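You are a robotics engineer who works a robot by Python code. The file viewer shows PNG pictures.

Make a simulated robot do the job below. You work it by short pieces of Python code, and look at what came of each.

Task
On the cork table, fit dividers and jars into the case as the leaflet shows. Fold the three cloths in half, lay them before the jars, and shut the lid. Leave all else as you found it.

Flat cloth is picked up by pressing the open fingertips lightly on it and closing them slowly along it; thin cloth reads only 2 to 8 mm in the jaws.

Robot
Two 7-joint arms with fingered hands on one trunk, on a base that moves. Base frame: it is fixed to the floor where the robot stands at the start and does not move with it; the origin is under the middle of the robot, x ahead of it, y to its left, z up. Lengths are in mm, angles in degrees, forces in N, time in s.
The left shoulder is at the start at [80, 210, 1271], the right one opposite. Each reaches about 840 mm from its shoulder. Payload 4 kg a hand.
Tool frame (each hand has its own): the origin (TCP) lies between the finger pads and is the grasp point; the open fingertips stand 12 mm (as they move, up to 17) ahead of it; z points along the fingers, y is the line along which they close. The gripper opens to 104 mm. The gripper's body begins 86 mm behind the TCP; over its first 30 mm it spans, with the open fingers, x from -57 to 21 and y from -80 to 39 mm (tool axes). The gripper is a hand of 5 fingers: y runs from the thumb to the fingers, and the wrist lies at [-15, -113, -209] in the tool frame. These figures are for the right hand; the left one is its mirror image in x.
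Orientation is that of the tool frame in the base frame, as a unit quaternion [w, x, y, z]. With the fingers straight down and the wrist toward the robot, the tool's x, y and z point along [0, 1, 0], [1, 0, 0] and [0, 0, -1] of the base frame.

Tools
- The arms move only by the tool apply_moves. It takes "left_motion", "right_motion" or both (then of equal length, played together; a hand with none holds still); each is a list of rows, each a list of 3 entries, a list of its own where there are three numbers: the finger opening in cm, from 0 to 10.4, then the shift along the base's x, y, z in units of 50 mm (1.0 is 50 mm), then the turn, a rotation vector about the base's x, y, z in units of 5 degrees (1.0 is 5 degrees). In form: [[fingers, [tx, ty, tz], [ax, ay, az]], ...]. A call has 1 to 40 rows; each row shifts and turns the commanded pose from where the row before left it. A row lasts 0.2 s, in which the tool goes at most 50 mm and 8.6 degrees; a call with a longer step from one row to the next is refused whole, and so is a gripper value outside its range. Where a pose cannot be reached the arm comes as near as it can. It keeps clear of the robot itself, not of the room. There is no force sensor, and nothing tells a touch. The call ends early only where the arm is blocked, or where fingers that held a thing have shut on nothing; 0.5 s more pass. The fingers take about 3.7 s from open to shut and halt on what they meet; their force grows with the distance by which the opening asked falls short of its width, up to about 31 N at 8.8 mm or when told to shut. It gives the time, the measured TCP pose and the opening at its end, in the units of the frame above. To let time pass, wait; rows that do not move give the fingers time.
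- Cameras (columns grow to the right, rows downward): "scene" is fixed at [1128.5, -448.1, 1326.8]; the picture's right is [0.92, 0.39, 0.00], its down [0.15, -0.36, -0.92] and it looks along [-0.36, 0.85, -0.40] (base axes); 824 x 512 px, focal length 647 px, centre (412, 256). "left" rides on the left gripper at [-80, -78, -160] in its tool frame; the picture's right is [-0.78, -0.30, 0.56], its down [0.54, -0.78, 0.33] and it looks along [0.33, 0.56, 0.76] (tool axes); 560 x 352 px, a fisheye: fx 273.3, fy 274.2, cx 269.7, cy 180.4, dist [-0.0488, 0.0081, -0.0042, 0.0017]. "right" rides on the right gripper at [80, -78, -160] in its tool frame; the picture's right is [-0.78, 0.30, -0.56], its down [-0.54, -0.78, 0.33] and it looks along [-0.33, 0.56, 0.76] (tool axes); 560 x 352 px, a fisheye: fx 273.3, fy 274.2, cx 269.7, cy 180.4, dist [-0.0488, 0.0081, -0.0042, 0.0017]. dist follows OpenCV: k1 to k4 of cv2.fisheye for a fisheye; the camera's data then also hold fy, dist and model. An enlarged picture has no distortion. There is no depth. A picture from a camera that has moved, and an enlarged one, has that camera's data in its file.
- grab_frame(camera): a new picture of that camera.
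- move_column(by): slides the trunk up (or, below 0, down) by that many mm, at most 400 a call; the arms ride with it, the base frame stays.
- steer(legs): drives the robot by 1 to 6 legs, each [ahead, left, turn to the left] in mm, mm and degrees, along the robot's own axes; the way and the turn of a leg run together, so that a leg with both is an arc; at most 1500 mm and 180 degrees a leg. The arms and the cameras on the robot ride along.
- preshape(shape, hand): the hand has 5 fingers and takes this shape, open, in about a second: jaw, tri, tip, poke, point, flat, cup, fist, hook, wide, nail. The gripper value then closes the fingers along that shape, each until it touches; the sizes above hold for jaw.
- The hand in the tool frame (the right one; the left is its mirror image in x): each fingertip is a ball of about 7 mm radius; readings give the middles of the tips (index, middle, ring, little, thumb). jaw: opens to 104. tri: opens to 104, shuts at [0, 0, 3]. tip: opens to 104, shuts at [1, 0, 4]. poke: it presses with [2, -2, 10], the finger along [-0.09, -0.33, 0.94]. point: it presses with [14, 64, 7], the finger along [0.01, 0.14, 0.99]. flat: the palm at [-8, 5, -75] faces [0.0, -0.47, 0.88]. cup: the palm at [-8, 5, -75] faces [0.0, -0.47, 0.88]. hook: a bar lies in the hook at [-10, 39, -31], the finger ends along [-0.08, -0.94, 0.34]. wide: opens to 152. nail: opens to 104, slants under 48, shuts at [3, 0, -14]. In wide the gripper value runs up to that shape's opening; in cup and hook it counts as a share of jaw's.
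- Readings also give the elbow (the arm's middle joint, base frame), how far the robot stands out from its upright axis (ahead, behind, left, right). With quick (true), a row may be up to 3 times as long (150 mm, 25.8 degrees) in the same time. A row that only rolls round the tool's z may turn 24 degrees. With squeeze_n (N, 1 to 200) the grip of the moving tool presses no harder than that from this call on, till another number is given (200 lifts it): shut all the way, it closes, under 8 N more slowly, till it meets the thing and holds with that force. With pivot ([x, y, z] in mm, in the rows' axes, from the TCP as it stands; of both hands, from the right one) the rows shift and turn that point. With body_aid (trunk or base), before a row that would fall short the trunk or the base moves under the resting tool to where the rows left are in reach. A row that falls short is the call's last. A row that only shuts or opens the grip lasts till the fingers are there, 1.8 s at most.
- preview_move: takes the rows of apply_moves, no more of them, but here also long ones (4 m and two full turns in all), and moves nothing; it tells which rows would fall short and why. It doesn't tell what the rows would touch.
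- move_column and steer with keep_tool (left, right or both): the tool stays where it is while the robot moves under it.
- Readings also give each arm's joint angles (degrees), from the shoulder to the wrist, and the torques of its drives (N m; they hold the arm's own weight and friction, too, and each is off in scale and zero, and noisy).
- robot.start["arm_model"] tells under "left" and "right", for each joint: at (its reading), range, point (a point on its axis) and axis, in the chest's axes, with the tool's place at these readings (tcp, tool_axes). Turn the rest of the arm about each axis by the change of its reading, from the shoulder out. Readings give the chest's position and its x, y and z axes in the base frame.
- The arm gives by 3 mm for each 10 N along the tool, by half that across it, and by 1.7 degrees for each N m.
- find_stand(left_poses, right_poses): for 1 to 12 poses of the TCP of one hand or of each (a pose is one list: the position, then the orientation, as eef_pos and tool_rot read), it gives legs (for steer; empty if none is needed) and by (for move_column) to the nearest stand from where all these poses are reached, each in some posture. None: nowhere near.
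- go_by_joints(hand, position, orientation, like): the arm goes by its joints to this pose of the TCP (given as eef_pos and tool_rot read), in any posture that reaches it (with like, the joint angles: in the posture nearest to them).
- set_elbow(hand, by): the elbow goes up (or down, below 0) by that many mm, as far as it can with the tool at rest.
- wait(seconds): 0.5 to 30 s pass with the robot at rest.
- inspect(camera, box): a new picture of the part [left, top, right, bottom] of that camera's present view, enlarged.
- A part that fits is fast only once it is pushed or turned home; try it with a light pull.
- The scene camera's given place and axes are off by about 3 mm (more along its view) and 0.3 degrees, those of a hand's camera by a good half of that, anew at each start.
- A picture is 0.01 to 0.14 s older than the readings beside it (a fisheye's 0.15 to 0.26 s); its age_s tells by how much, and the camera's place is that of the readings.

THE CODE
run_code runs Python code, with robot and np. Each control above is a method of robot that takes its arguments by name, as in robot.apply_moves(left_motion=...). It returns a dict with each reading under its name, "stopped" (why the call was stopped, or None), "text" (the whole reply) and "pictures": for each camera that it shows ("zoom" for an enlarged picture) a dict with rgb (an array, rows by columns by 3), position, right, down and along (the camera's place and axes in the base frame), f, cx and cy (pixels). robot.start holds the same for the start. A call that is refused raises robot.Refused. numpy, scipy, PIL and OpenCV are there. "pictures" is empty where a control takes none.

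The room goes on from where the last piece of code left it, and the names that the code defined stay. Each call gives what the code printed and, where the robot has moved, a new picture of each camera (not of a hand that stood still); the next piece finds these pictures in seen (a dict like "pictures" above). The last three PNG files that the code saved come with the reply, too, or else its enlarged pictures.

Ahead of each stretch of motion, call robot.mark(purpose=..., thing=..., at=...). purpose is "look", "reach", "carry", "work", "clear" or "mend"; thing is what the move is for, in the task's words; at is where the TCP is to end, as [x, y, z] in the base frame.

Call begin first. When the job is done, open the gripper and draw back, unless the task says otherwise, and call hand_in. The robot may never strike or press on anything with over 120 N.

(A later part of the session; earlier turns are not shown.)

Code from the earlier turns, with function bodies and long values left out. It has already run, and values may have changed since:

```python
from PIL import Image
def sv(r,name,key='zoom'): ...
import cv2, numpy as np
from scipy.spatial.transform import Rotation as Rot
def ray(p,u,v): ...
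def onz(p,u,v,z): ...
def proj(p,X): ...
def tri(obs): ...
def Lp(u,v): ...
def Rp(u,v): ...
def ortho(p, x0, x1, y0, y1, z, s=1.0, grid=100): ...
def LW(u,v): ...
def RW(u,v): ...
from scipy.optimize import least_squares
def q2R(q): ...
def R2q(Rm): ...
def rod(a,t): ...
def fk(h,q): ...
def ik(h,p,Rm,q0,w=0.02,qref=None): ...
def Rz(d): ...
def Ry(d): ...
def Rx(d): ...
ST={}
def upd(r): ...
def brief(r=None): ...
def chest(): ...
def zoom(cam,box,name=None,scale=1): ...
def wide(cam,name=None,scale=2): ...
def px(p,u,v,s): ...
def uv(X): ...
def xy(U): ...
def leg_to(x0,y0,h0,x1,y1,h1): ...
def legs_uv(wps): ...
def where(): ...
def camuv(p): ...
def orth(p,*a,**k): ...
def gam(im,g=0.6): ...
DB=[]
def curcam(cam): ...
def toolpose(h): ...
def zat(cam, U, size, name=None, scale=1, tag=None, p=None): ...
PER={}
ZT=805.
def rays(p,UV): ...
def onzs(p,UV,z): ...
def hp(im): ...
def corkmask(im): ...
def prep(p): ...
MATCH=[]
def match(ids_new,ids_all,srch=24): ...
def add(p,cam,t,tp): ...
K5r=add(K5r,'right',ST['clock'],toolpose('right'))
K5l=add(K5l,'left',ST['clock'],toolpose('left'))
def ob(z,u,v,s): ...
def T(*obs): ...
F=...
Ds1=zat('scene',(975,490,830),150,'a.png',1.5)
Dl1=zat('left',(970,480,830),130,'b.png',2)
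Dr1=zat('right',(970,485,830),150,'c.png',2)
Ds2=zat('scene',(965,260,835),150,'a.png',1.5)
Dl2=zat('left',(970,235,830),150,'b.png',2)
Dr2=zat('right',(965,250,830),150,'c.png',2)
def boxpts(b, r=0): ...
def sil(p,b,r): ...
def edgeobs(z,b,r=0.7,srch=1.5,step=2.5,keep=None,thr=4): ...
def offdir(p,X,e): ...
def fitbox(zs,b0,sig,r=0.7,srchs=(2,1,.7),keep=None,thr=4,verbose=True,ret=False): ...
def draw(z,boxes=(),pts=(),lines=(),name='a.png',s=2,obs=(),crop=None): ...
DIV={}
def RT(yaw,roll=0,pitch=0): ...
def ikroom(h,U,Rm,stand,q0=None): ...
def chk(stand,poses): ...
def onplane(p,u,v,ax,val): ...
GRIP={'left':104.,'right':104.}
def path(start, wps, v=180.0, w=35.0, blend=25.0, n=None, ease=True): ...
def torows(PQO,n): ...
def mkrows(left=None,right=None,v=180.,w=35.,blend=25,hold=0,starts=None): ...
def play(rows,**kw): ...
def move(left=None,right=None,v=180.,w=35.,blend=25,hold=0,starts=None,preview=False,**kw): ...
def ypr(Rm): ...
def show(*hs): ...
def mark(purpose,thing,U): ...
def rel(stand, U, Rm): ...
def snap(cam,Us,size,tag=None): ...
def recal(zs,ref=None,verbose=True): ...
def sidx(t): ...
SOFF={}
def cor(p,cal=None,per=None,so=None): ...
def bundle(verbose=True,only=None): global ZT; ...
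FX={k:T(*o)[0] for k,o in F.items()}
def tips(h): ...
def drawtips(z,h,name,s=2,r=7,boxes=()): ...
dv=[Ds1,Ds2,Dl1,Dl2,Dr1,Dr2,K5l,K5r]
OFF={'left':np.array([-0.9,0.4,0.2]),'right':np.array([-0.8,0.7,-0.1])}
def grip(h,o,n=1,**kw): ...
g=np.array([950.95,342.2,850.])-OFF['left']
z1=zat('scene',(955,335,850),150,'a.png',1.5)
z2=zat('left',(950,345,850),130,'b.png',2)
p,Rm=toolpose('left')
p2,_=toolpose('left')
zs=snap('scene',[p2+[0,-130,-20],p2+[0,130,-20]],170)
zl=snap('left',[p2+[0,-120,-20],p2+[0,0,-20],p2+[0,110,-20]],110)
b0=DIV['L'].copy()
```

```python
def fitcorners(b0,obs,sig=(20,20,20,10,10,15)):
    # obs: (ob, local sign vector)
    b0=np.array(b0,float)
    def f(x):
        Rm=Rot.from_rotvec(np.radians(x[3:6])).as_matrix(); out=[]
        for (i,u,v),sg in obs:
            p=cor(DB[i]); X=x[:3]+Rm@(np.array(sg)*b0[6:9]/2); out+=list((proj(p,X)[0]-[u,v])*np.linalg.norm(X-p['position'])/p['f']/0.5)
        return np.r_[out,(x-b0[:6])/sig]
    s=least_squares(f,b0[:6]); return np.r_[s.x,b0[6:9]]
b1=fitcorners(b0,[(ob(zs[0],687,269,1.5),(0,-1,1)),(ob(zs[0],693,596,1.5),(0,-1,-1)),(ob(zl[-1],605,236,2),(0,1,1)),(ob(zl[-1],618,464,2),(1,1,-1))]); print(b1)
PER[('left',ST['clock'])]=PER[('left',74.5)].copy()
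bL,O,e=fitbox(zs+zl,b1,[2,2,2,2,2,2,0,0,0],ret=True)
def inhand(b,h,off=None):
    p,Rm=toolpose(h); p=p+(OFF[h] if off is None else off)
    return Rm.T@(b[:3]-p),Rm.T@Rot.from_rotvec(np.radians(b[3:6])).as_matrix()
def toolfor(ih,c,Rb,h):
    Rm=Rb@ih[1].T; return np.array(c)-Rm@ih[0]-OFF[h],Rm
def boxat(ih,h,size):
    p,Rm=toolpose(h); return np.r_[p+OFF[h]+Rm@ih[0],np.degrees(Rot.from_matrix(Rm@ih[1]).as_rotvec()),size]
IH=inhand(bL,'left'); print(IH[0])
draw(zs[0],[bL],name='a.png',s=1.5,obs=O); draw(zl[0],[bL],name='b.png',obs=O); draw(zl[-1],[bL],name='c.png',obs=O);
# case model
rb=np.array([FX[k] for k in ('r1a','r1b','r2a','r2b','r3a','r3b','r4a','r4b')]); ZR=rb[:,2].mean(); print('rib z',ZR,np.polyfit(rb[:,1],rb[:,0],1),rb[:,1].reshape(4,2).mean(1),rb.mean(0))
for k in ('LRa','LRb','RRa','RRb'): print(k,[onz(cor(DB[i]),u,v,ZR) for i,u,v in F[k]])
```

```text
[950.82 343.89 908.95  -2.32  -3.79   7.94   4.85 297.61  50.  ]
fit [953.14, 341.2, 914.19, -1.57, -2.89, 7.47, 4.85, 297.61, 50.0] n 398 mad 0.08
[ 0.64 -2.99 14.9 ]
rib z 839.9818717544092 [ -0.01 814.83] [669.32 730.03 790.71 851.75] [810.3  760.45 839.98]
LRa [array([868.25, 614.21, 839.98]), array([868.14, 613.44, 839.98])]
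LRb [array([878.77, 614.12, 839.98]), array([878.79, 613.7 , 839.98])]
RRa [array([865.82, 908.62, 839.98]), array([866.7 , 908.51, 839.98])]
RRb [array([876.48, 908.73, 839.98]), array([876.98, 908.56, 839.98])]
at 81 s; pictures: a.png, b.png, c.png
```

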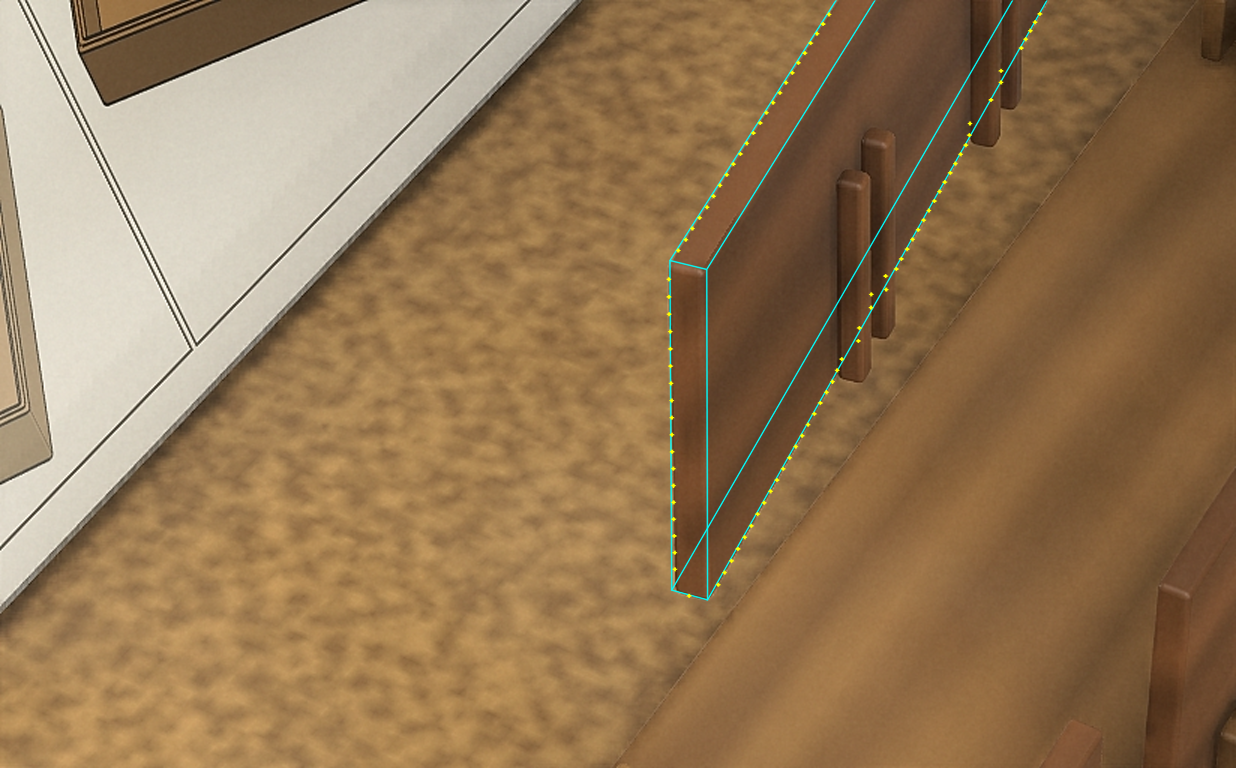

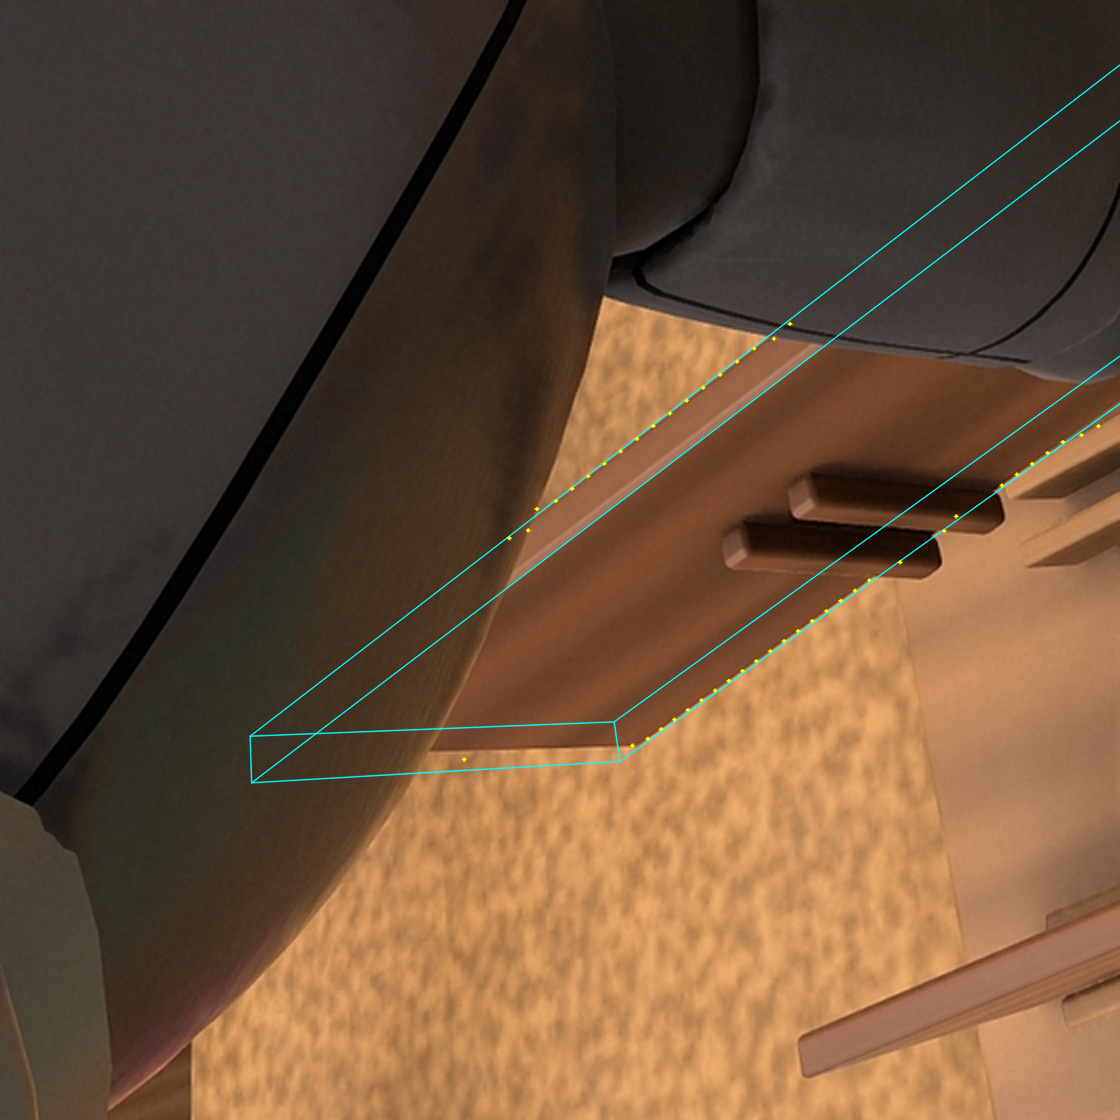

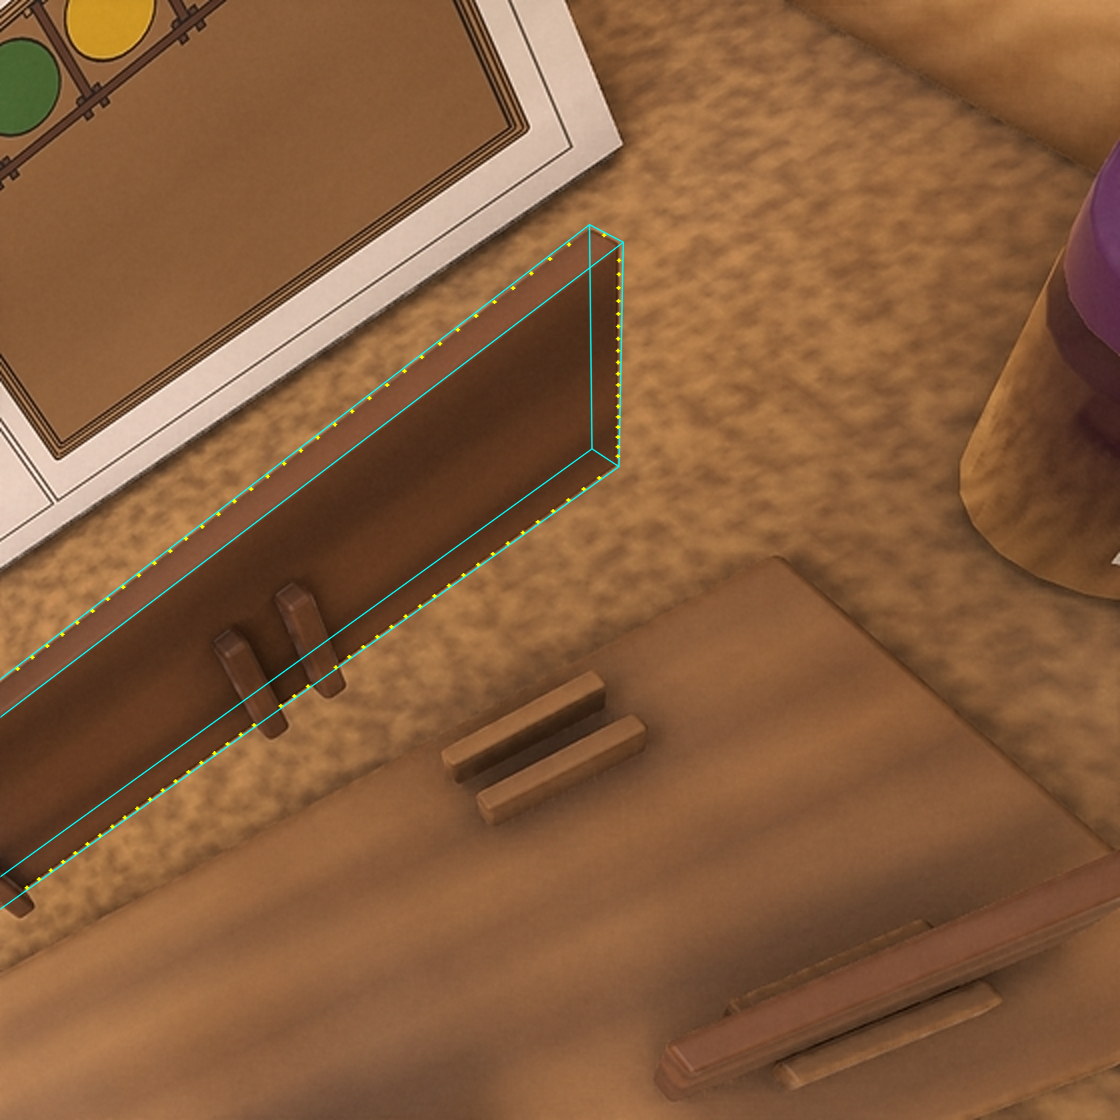

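```python
REF=[z['id'] for z in DB if z['tag']=='cork' or z['id'] in (16,17,18)]
_PREP={}
_prep0=prep
def prep(p):
    if p['id'] in REF:
        if p['id'] not in _PREP: _PREP[p['id']]=_prep0(p)
        return _PREP[p['id']]
    return _prep0(p)
def locate(zs,ptobs=(),verbose=True,sig=(.7,.7,.7,.08,.08,.08)):
    # refine the place of one hand camera (one instant) from cork matches and known points
    global MATCH
    key=(zs[0]['cam'],zs[0]['t']); so=SOFF.get(sidx(key[1]),np.zeros(6))
    e0=np.r_[OFF[key[0]]-so[:3],0,0,0]; PER[key]=e0.copy()
    keep=MATCH; MATCH=[]; match([z['id'] for z in zs],REF,srch=10); M=MATCH; MATCH=keep
    W=[(i,a,onzs(cor(DB[j]),b,ZT)) for i,j,a,b in M]; n=sum(len(w[1]) for w in W)
    def f(x):
        PER[key]=x; C={z['id']:cor(z) for z in zs}; out=[(x-e0)/sig]
        for i,a,X in W: out.append((onzs(C[i],a,ZT)-X)[:,:2].ravel()/0.3/max(1,(n/40)**.5))
        for (i,u,v),X in ptobs:
            p=cor(DB[i]); out.append((proj(p,X)[0]-[u,v])*np.linalg.norm(X-p['position'])/p['f']/0.25)
        return np.concatenate(out)
    s=least_squares(f,e0,loss='soft_l1'); f(s.x)
    if verbose: print('locate',key,'n',n,(s.x+so).round(2).tolist())
    return s.x+so
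def fitbox(zs,b0,sig,r=0.7,srchs=(2.5,1.5,.8),keep=None,thr=4,verbose=True,ret=False):
    b=np.array(b0,float); sig=np.array(sig,float); free=sig>0
    for sr in srchs:
        O=[o for z in zs for o in edgeobs(z,b,r,sr,step=2,keep=(keep.get(z['id']) if isinstance(keep,dict) else keep),thr=thr)]
        C={z['id']:cor(z) for z in zs}
        D=np.array([rays(C[o[0]],o[3][None])[0] for o in O]); Pc=np.array([C[o[0]]['position'] for o in O]); I=np.array([o[1] for o in O]); J=np.array([o[2] for o in O])
        def res(bb):
            P=boxpts(bb,r); N=np.cross(P[I]-Pc,P[J]-P[I]); N/=np.linalg.norm(N,axis=1)[:,None]
            N*=np.sign(np.einsum('ij,ij->i',N,P[I]-bb[:3]))[:,None]
            e=(P[J]-P[I]); e/=np.linalg.norm(e,axis=1)[:,None]
            w=P[I]-Pc; de=np.einsum('ij,ij->i',D,e); tt=(np.einsum('ij,ij->i',w,D)-de*np.einsum('ij,ij->i',w,e))/(1-de**2)
            return np.einsum('ij,ij->i',N,D)*tt-r
        ks=[(DB[o[0]]['cam'],min(o[1:3]),max(o[1:3])) for o in O]; cnt={k:ks.count(k) for k in set(ks)}
        wt=np.array([min(1,20/cnt[k]) for k in ks])**.5; sc_=0.15 if sr<1 else 0.4
        def f(x):
            bb=b.copy(); bb[free]=x; e=res(bb)/sc_
            return np.concatenate([wt*np.sign(e)*np.sqrt(np.log1p(e*e)),(x-np.array(b0)[free])/sig[free]])
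        s=least_squares(f,b[free]); b[free]=s.x
    e=res(b)
    if verbose:
        print('fit',b[:6].round(2).tolist(),b[6:].round(2).tolist() if free[6:].any() else '','n',len(O),'mad',np.median(np.abs(e)).round(2))
        if verbose>1: print({k:(cnt[k],round(float(np.median(e[[kk==k for kk in ks]])),2)) for k in sorted(cnt)})
    return (b,O,e) if ret else b
o_=locate(zl)
b1=bL.copy(); b1[2]=911.5
bL,O,e=fitbox(zs+zl,b1,[2,2,2,2,2,2,0,0,0],ret=True,verbose=2)
IH=inhand(bL,'left',o_[:3]); print(IH[0])
draw(zs[0],[bL],name='a.png',s=1.5,obs=O); draw(zl[0],[bL],name='b.png',obs=O);
```

```text
locate ('left', 80.5) n 34 [-0.48, 0.18, 0.14, -0.05, -0.02, -0.02]
fit [951.91, 342.61, 911.21, -1.91, -3.63, 7.67]  n 521 mad 0.04
{('left', np.int32(1), np.int32(3)): (104, 0.01), ('left', np.int32(3), np.int32(7)): (1, 0.05), ('left', np.int32(4), np.int32(5)): (16, -0.01), ('left', np.int32(4), np.int32(6)): (156, -0.04), ('left', np.int32(6), np.int32(7)): (23, -0.01), ('scene', np.int32(0), np.int32(1)): (23, 0.01), ('scene', np.int32(0), np.int32(4)): (1, -0.09), ('scene', np.int32(1), np.int32(3)): (94, -0.04), ('scene', np.int32(4), np.int32(6)): (103, 0.02)}
[-1.   -1.36 17.82]
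at 81 s; pictures: a.png, b.png
```

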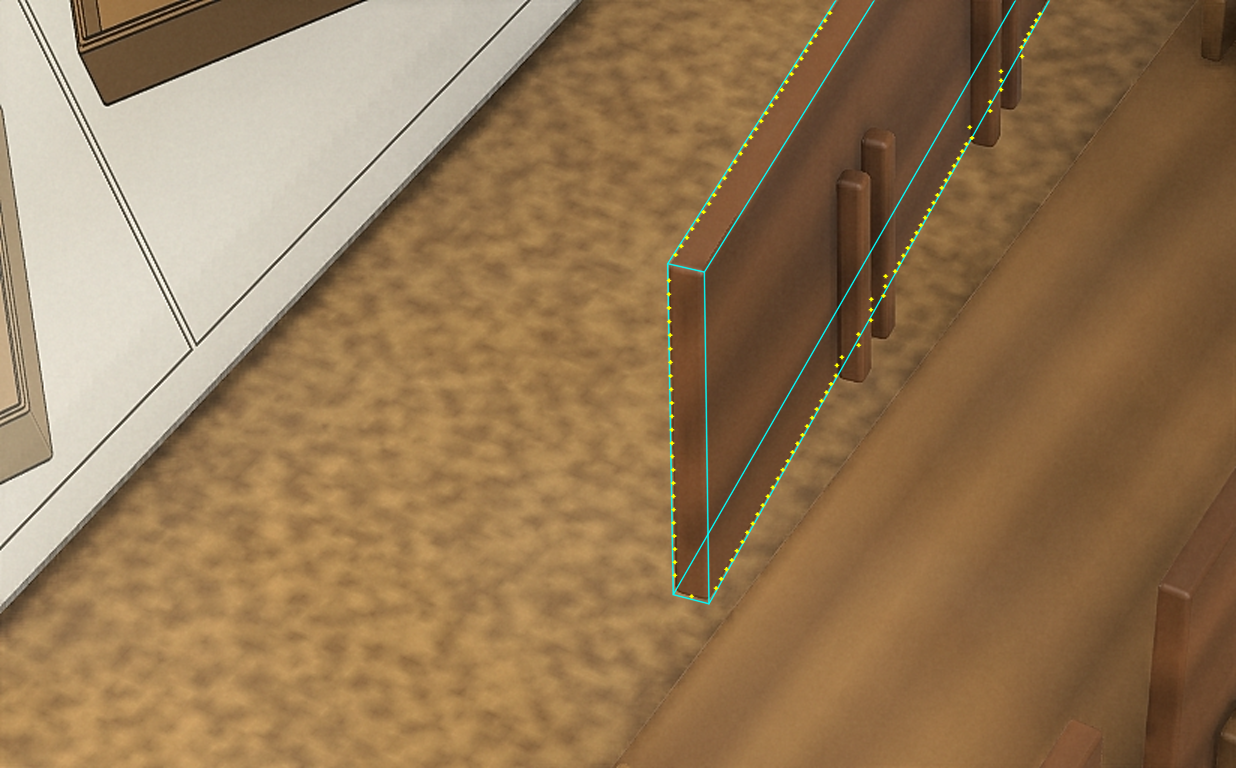

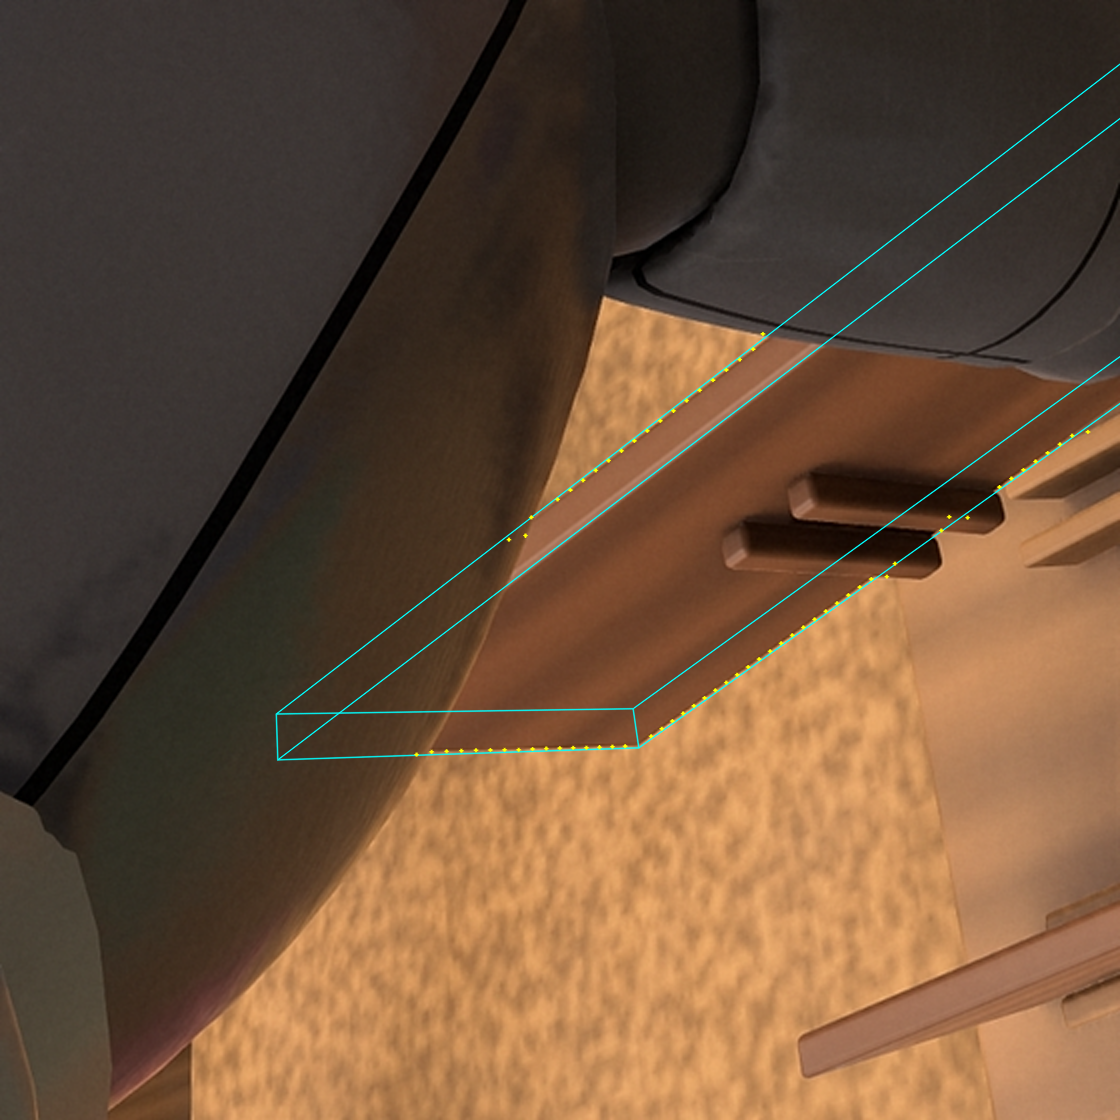

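```python
CY=0.41; CR=Rz(CY); CC=np.array([872.45,761.05,0]); ZF=808.8; ZRIM=850.7
def case(a,b,z): return CC+CR@np.array([a,b,0])+[0,0,z]
tp,tR=toolfor(IH,case(0,0,ZRIM+6+25),CR,'left'); print(tp,ypr(tR))
mark('carry','long divider',tp)
wp=[((890,385,936),tR,None),(tp+[0,-15,28],None,None),(tp,None,None,60)]
move(left=wp,preview=True)
move(left=wp,v=160,hold=2); show('left'); print(toolpose('left')[0]-tp)
def look_long():
    b0=boxat(IH,'left',DIV['L'][6:]); c=b0[:3]
    zs=snap('scene',[c+[0,-130,-10],c+[0,130,-10]],160); zl=snap('left',[c+[0,-120,-25],c+[0,115,-25]],110); zr=snap('right',[c+[0,-115,-15],c+[0,115,-15]],110)
    return b0,zs,zl,zr
b0,zs,zl,zr=look_long()
zb=snap('left',[(810,700,840),(810,820,840),(900,560,801)],130)
draw(zl[0],[b0],name='a.png'); draw(zl[1],[b0],name='b.png'); draw(zs[1],[b0],name='c.png',s=1.5);
```

```text
[873.   759.18 899.34] [173.14  -1.6    3.81]
16 rows: every row is in reach
left fingertips at the last pose, as now bent (base frame): [[987.0, 605.0, 895.0], [983.0, 587.0, 896.0], [980.0, 570.0, 899.0], [978.0, 556.0, 910.0], [999.0, 595.0, 897.0]]
t 85.0 stopped None base [1424.8  525.   149.6] chest z 1250.0
  left [872.5 759.  900. ] yaw,roll,pitch [173.4  -1.7   3.9] open 0.0 q [-21  33  -3  76 -27 -79  46] elbow [1160  496  987]
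[-0.55 -0.15  0.66]
not in view left (900, 560, 801)
at 85 s; pictures: scene, left, a.png, b.png, c.png
```

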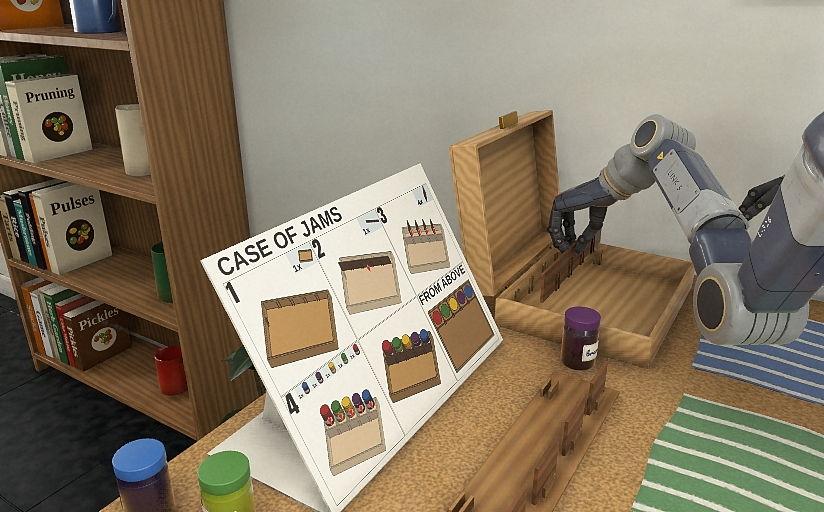

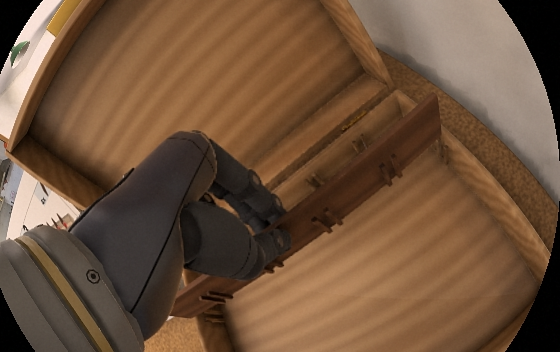

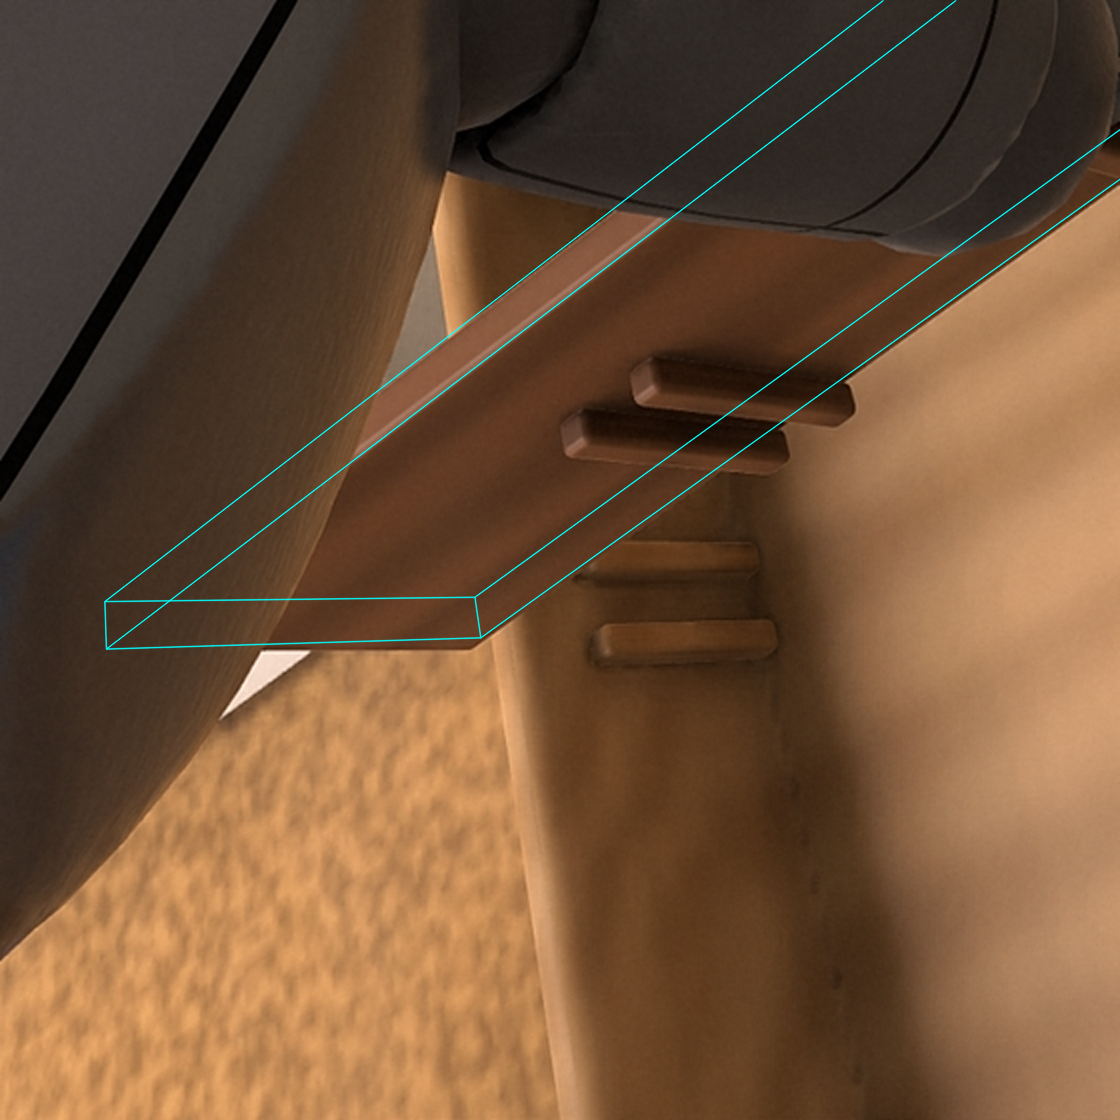

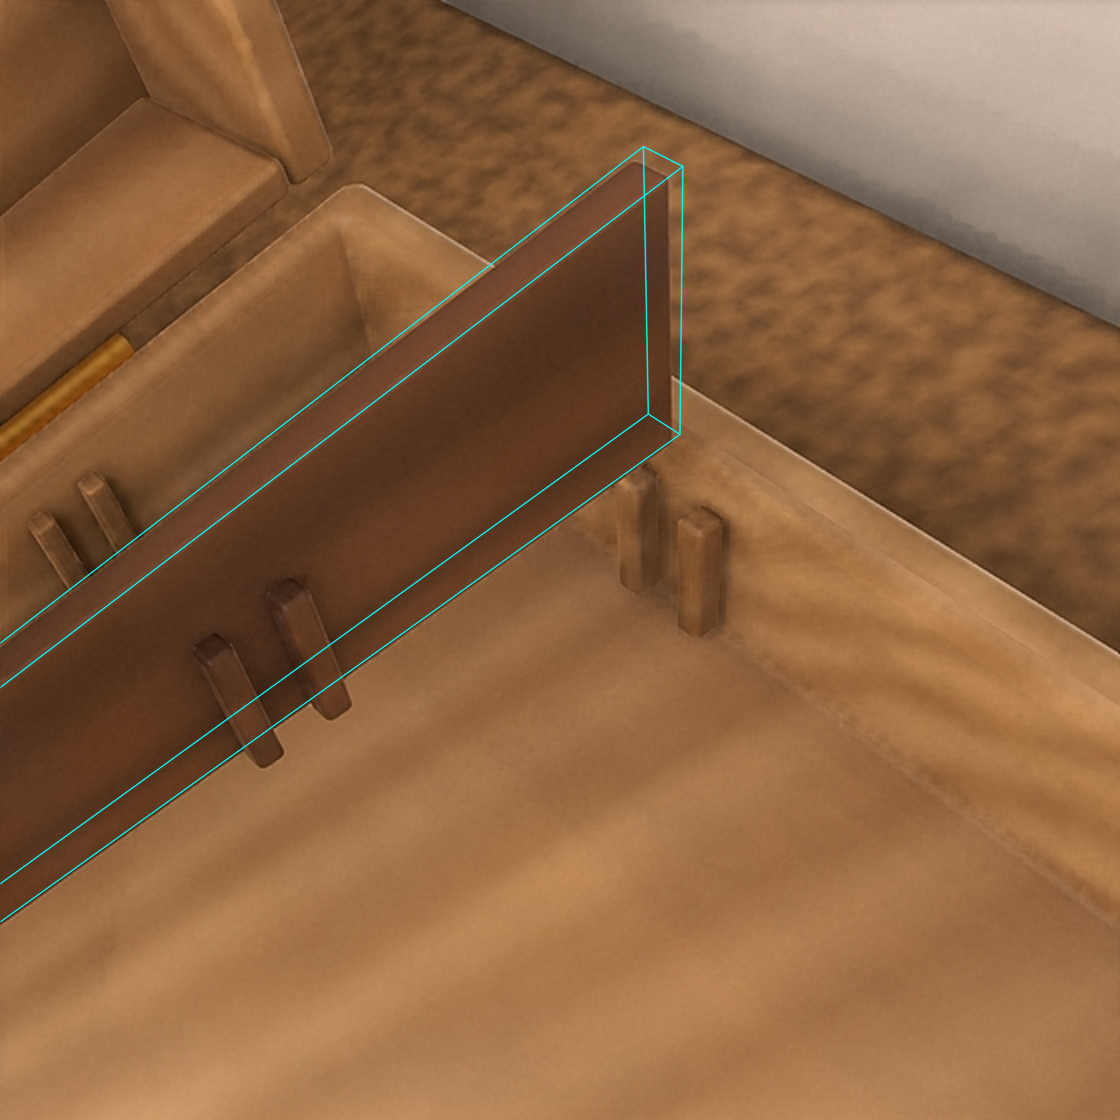

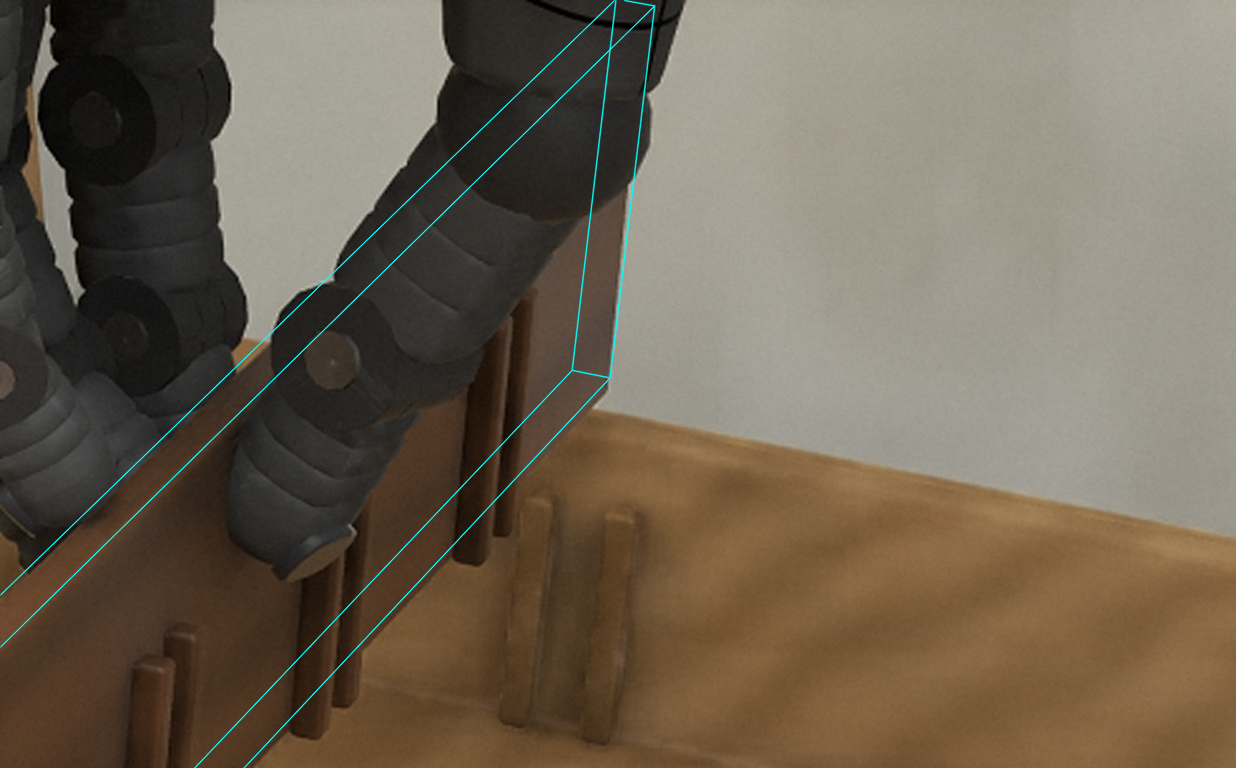

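```python
RIB={}
for k,nm in enumerate(('r1','r2','r3','r4')):
    for s,sg in (('a',-1),('b',1)): RIB[nm+s]=case(-62.15,(k-1.5)*60.8+sg*5.3-0.15,ZR)
for nm,sv_ in (('LR',-1),('RR',1)):
    for s,sg in (('a',-1),('b',1)): RIB[nm+s]=case(sg*5.3,sv_*147.4+0.15,ZR)
for k in RIB:
    if k[0]=='r' or k[0]=='R': print(k,RIB[k]-FX[k])
zr2=snap('right',[(1080,680,801),(1060,560,801)],150)
oR=locate(zr+zr2)
oL=locate(zl+zb,[(ob(zl[1],702,519,2),RIB['RRb']),(ob(zl[1],42,519,2),RIB['r4a']),(ob(zl[1],92,483,2),RIB['r4b']),(ob(zl[0],597,645,2),RIB['LRb'])])
bL,O,e=fitbox(zs+zl+zr,b0,[2,2,2,2,2,2,0,0,0],ret=True,verbose=2)
def incase(b):
    c=CR.T@(b[:3]-CC); Rb=CR.T@Rot.from_rotvec(np.radians(b[3:6])).as_matrix(); return c,Rb
c,Rb=incase(bL); print('centre',c,'bottom ends',c+Rb@[0,-148.8,-25],c+Rb@[0,148.8,-25])
draw(zl[0],[bL],RIB.values(),name='a.png',obs=O); draw(zl[1],[bL],RIB.values(),name='b.png',obs=O); draw(zr[0],[bL],RIB.values(),name='c.png',obs=O);
```

```text
r1a [0.22 0.   0.11]
r1b [ 0.14 -0.13  0.16]
r2a [-0.16  0.13 -0.16]
r2b [ 0.11 -0.07 -0.09]
r3a [-0.12  0.2  -0.25]
r3b [-0.11  0.08 -0.13]
r4a [-0.08 -0.17  0.27]
r4b [-0.01 -0.01  0.09]
RRa [ 0.08 -0.19  0.29]
RRb [ 0.06 -0.05  0.12]
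locate ('right', 85.0) n 325 [-0.5, 0.59, -0.14, -0.04, 0.03, 0.02]
locate ('left', 85.0) n 26 [0.04, -0.88, -0.21, -0.17, -0.01, 0.07]
fit [872.71, 759.78, 882.32, -0.52, -0.85, 0.96]  n 609 mad 0.07
{('left', np.int32(1), np.int32(3)): (52, -0.11), ('left', np.int32(3), np.int32(7)): (1, -0.7), ('left', np.int32(4), np.int32(5)): (15, 0.06), ('left', np.int32(4), np.int32(6)): (88, 0.04), ('left', np.int32(6), np.int32(7)): (23, -0.54), ('right', np.int32(1), np.int32(3)): (60, 0.01), ('right', np.int32(1), np.int32(5)): (1, -0.04), ('right', np.int32(3), np.int32(7)): (1, -0.04), ('right', np.int32(4), np.int32(5)): (23, -0.09), ('right', np.int32(4), np.int32(6)): (90, -0.08), ('right', np.int32(6), np.int32(7)): (23, 0.03), ('scene', np.int32(0), np.int32(1)): (22, 0.08), ('scene', np.int32(0), np.int32(4)): (1, 0.17), ('scene', np.int32(1), np.int32(3)): (71, 0.02), ('scene', np.int32(3), np.int32(7)): (1, -0.43), ('scene', np.int32(4), np.int32(6)): (120, -0.01), ('scene', np.int32(6), np.int32(7)): (17, 0.01)}
centre [  0.25  -1.28 882.32] bottom ends [   2.05 -150.29  858.69] [ -0.8  147.29 855.95]
at 85 s; pictures: a.png, b.png, c.png
```

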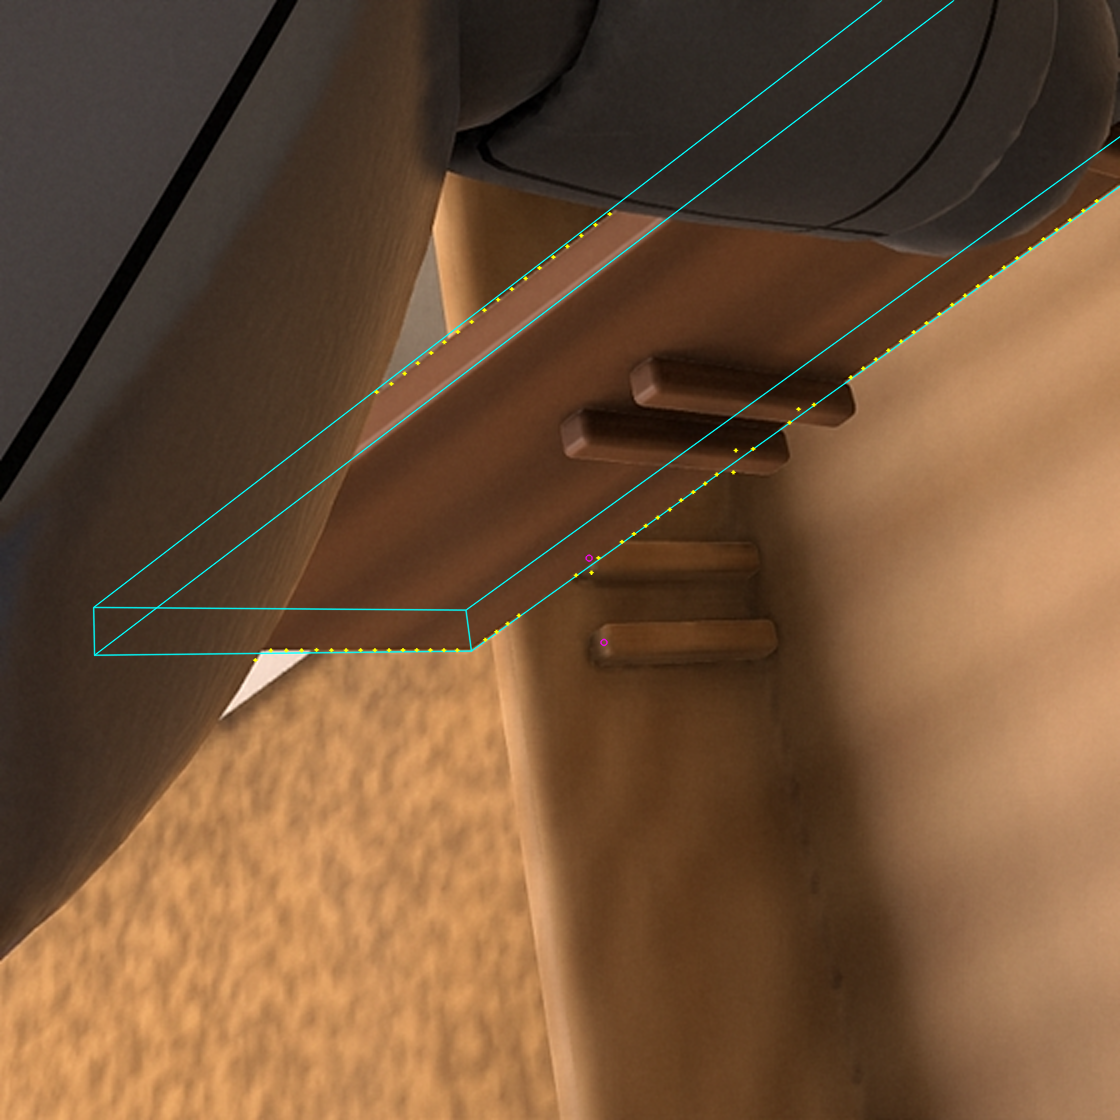

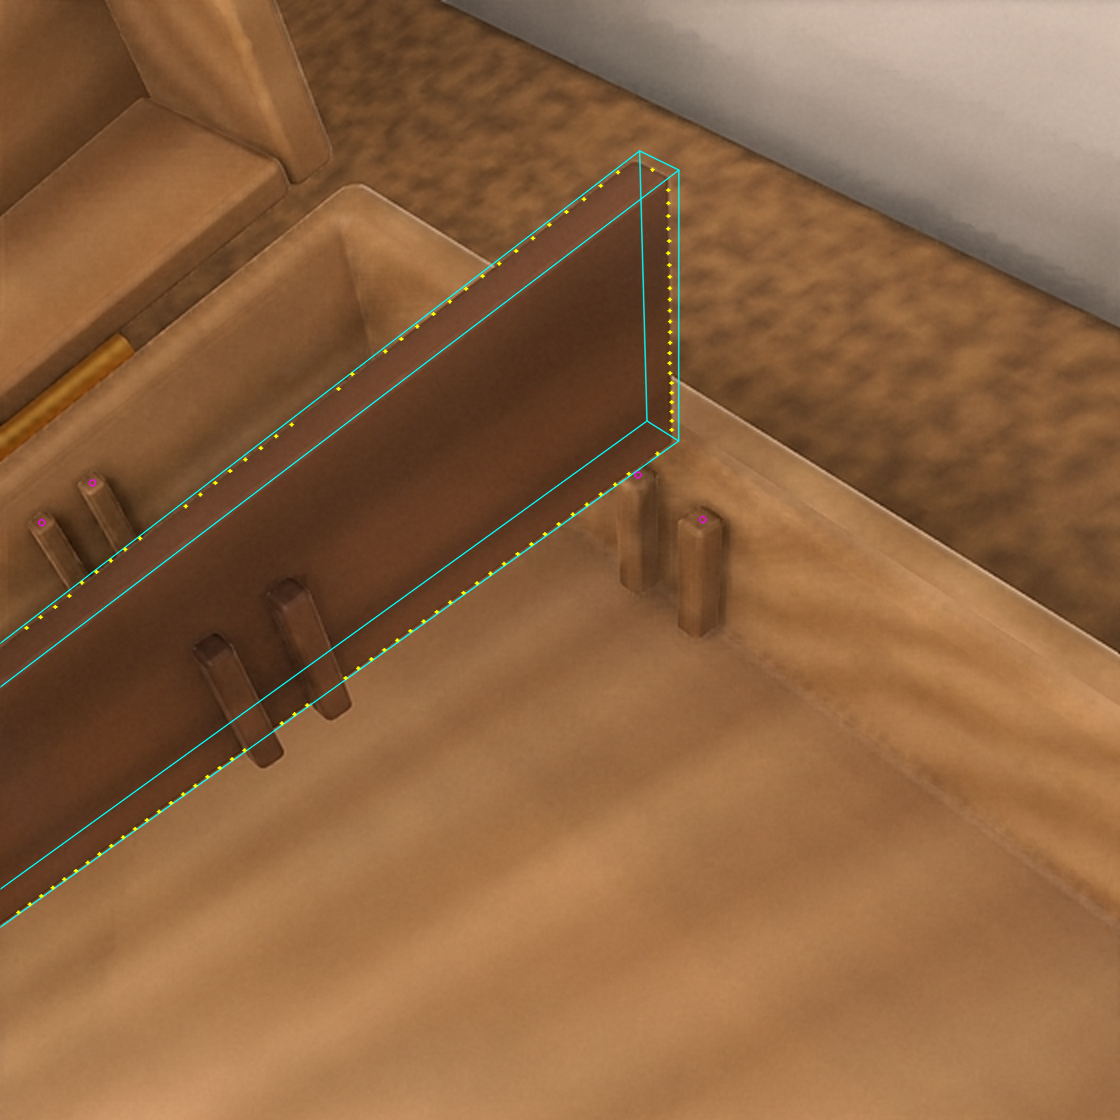

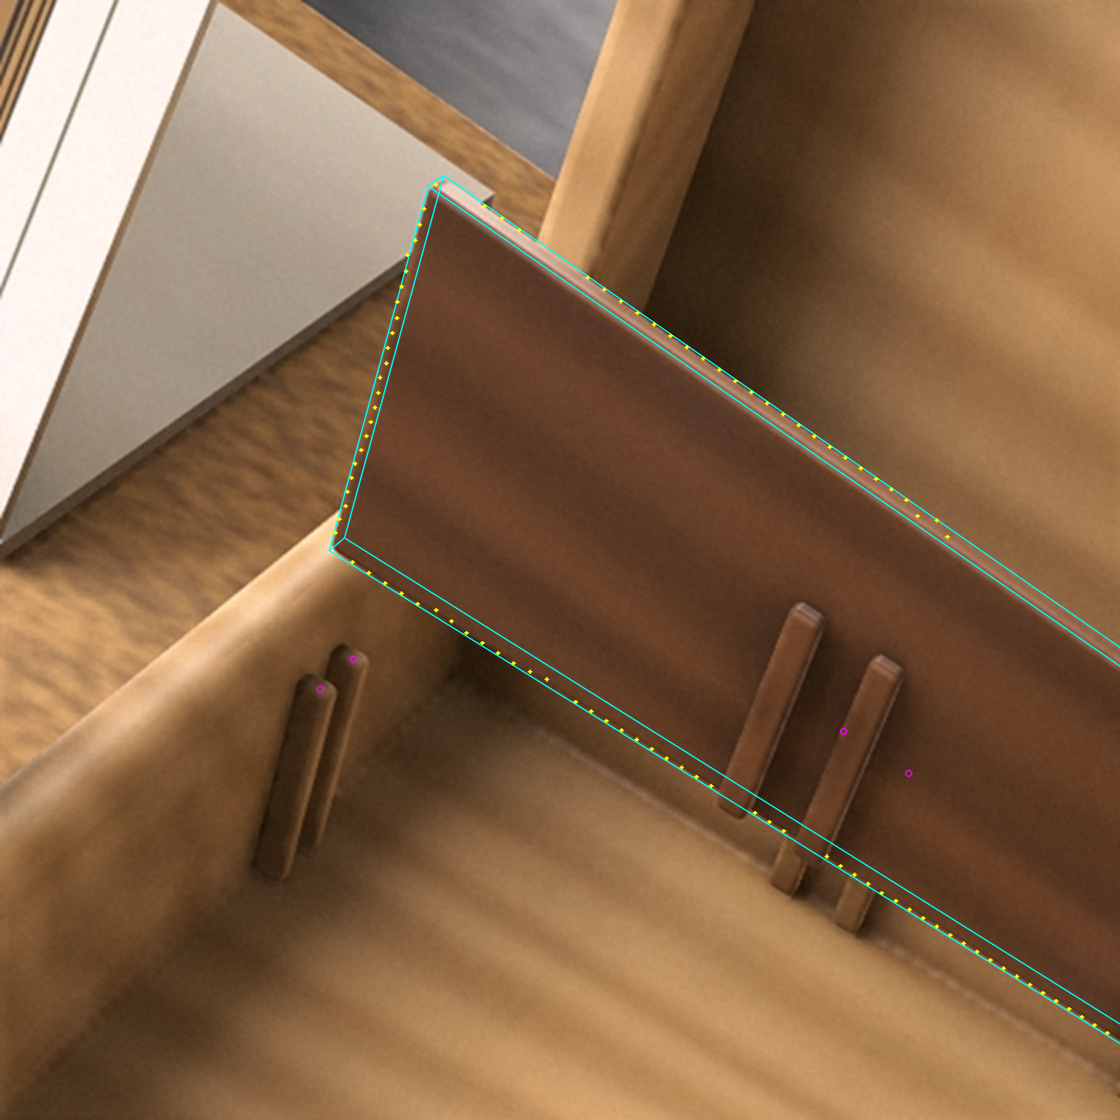

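```python
def correct(h,b,c,Rb,**kw):
    p,Rm=toolpose(h); dR=Rb@Rot.from_rotvec(np.radians(b[3:6])).as_matrix().T
    return np.array(c)+dR@(p-b[:3]),dR@Rm
IH=inhand(bL,'left')
tp,tR=correct('left',bL,case(0,0,ZRIM+3.5+25),CR)
move(left=[(tp,tR,None,15)],w=5,hold=2,blend=10); show('left'); print(toolpose('left')[0]-tp,ypr(toolpose('left')[1])-ypr(tR))
def measure_long(verbose=1):
    b0,zs,zl,zr=look_long()
    PER[('right',ST['clock'])]=PER[('right',85.0)].copy(); PER[('left',ST['clock'])]=PER[('left',85.0)].copy()
    out=[]
    for nm,zz in (('scene+right',zs+zr),('all',zs+zl+zr)):
        b,O,e=fitbox(zz,b0,[2,2,2,2,2,2,0,0,0],ret=True,verbose=verbose)
        c,Rb=incase(b); print(nm,'centre',c,'bottom ends',c+Rb@[0,-148.8,-25],c+Rb@[0,148.8,-25]); out.append(b)
    return out,zs,zl,zr
bs,zs,zl,zr=measure_long(2)
draw(zl[1],[bs[0]],RIB.values(),name='a.png'); draw(zr[1],[bs[0]],RIB.values(),name='b.png'); draw(zs[0],[bs[0]],RIB.values(),name='c.png',s=1.5);
```

```text
t 85.9 stopped None base [1424.8  525.   149.6] chest z 1250.0
  left [872.7 759.4 896.7] yaw,roll,pitch [172.6  -2.    4.6] open 0.0 q [-21  32  -3  76 -27 -77  46] elbow [1162  492  985]
[ 0.25 -0.77 -0.18] [-0.28  0.15 -0.11]
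fit [872.84, 759.57, 879.5, -0.07, -0.17, 0.12]  n 446 mad 0.17
{('right', np.int32(1), np.int32(3)): (79, 0.07), ('right', np.int32(1), np.int32(5)): (1, -0.05), ('right', np.int32(3), np.int32(7)): (1, -0.17), ('right', np.int32(4), np.int32(5)): (22, -0.41), ('right', np.int32(4), np.int32(6)): (87, -0.56), ('right', np.int32(6), np.int32(7)): (23, -0.06), ('scene', np.int32(0), np.int32(1)): (22, 0.0), ('scene', np.int32(0), np.int32(4)): (1, 0.07), ('scene', np.int32(1), np.int32(3)): (67, -0.16), ('scene', np.int32(4), np.int32(6)): (121, 0.05), ('scene', np.int32(6), np.int32(7)): (22, 0.01)}
scene+right centre [  0.38  -1.48 879.5 ] bottom ends [  -0.29 -150.31  854.68] [  1.19 147.29 854.32]
fit [872.81, 759.55, 879.33, -0.07, -0.18, 0.11]  n 626 mad 0.17
{('left', np.int32(1), np.int32(3)): (55, -0.43), ('left', np.int32(3), np.int32(7)): (1, -0.64), ('left', np.int32(4), np.int32(5)): (15, -0.14), ('left', np.int32(4), np.int32(6)): (84, 0.15), ('left', np.int32(6), np.int32(7)): (23, -0.25), ('right', np.int32(1), np.int32(3)): (80, 0.21), ('right', np.int32(1), np.int32(5)): (1, -0.03), ('right', np.int32(3), np.int32(7)): (1, -0.04), ('right', np.int32(4), np.int32(5)): (22, -0.4), ('right', np.int32(4), np.int32(6)): (87, -0.69), ('right', np.int32(6), np.int32(7)): (23, -0.04), ('scene', np.int32(0), np.int32(1)): (22, -0.06), ('scene', np.int32(0), np.int32(4)): (1, -0.09), ('scene', np.int32(1), np.int32(3)): (69, -0.08), ('scene', np.int32(4), np.int32(6)): (120, -0.01), ('scene', np.int32(6), np.int32(7)): (22, 0.0)}
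all centre [  0.35  -1.5  879.33] bottom ends [  -0.33 -150.33  854.51] [  1.2  147.27 854.16]
at 86 s; pictures: scene, left, a.png, b.png, c.png
```

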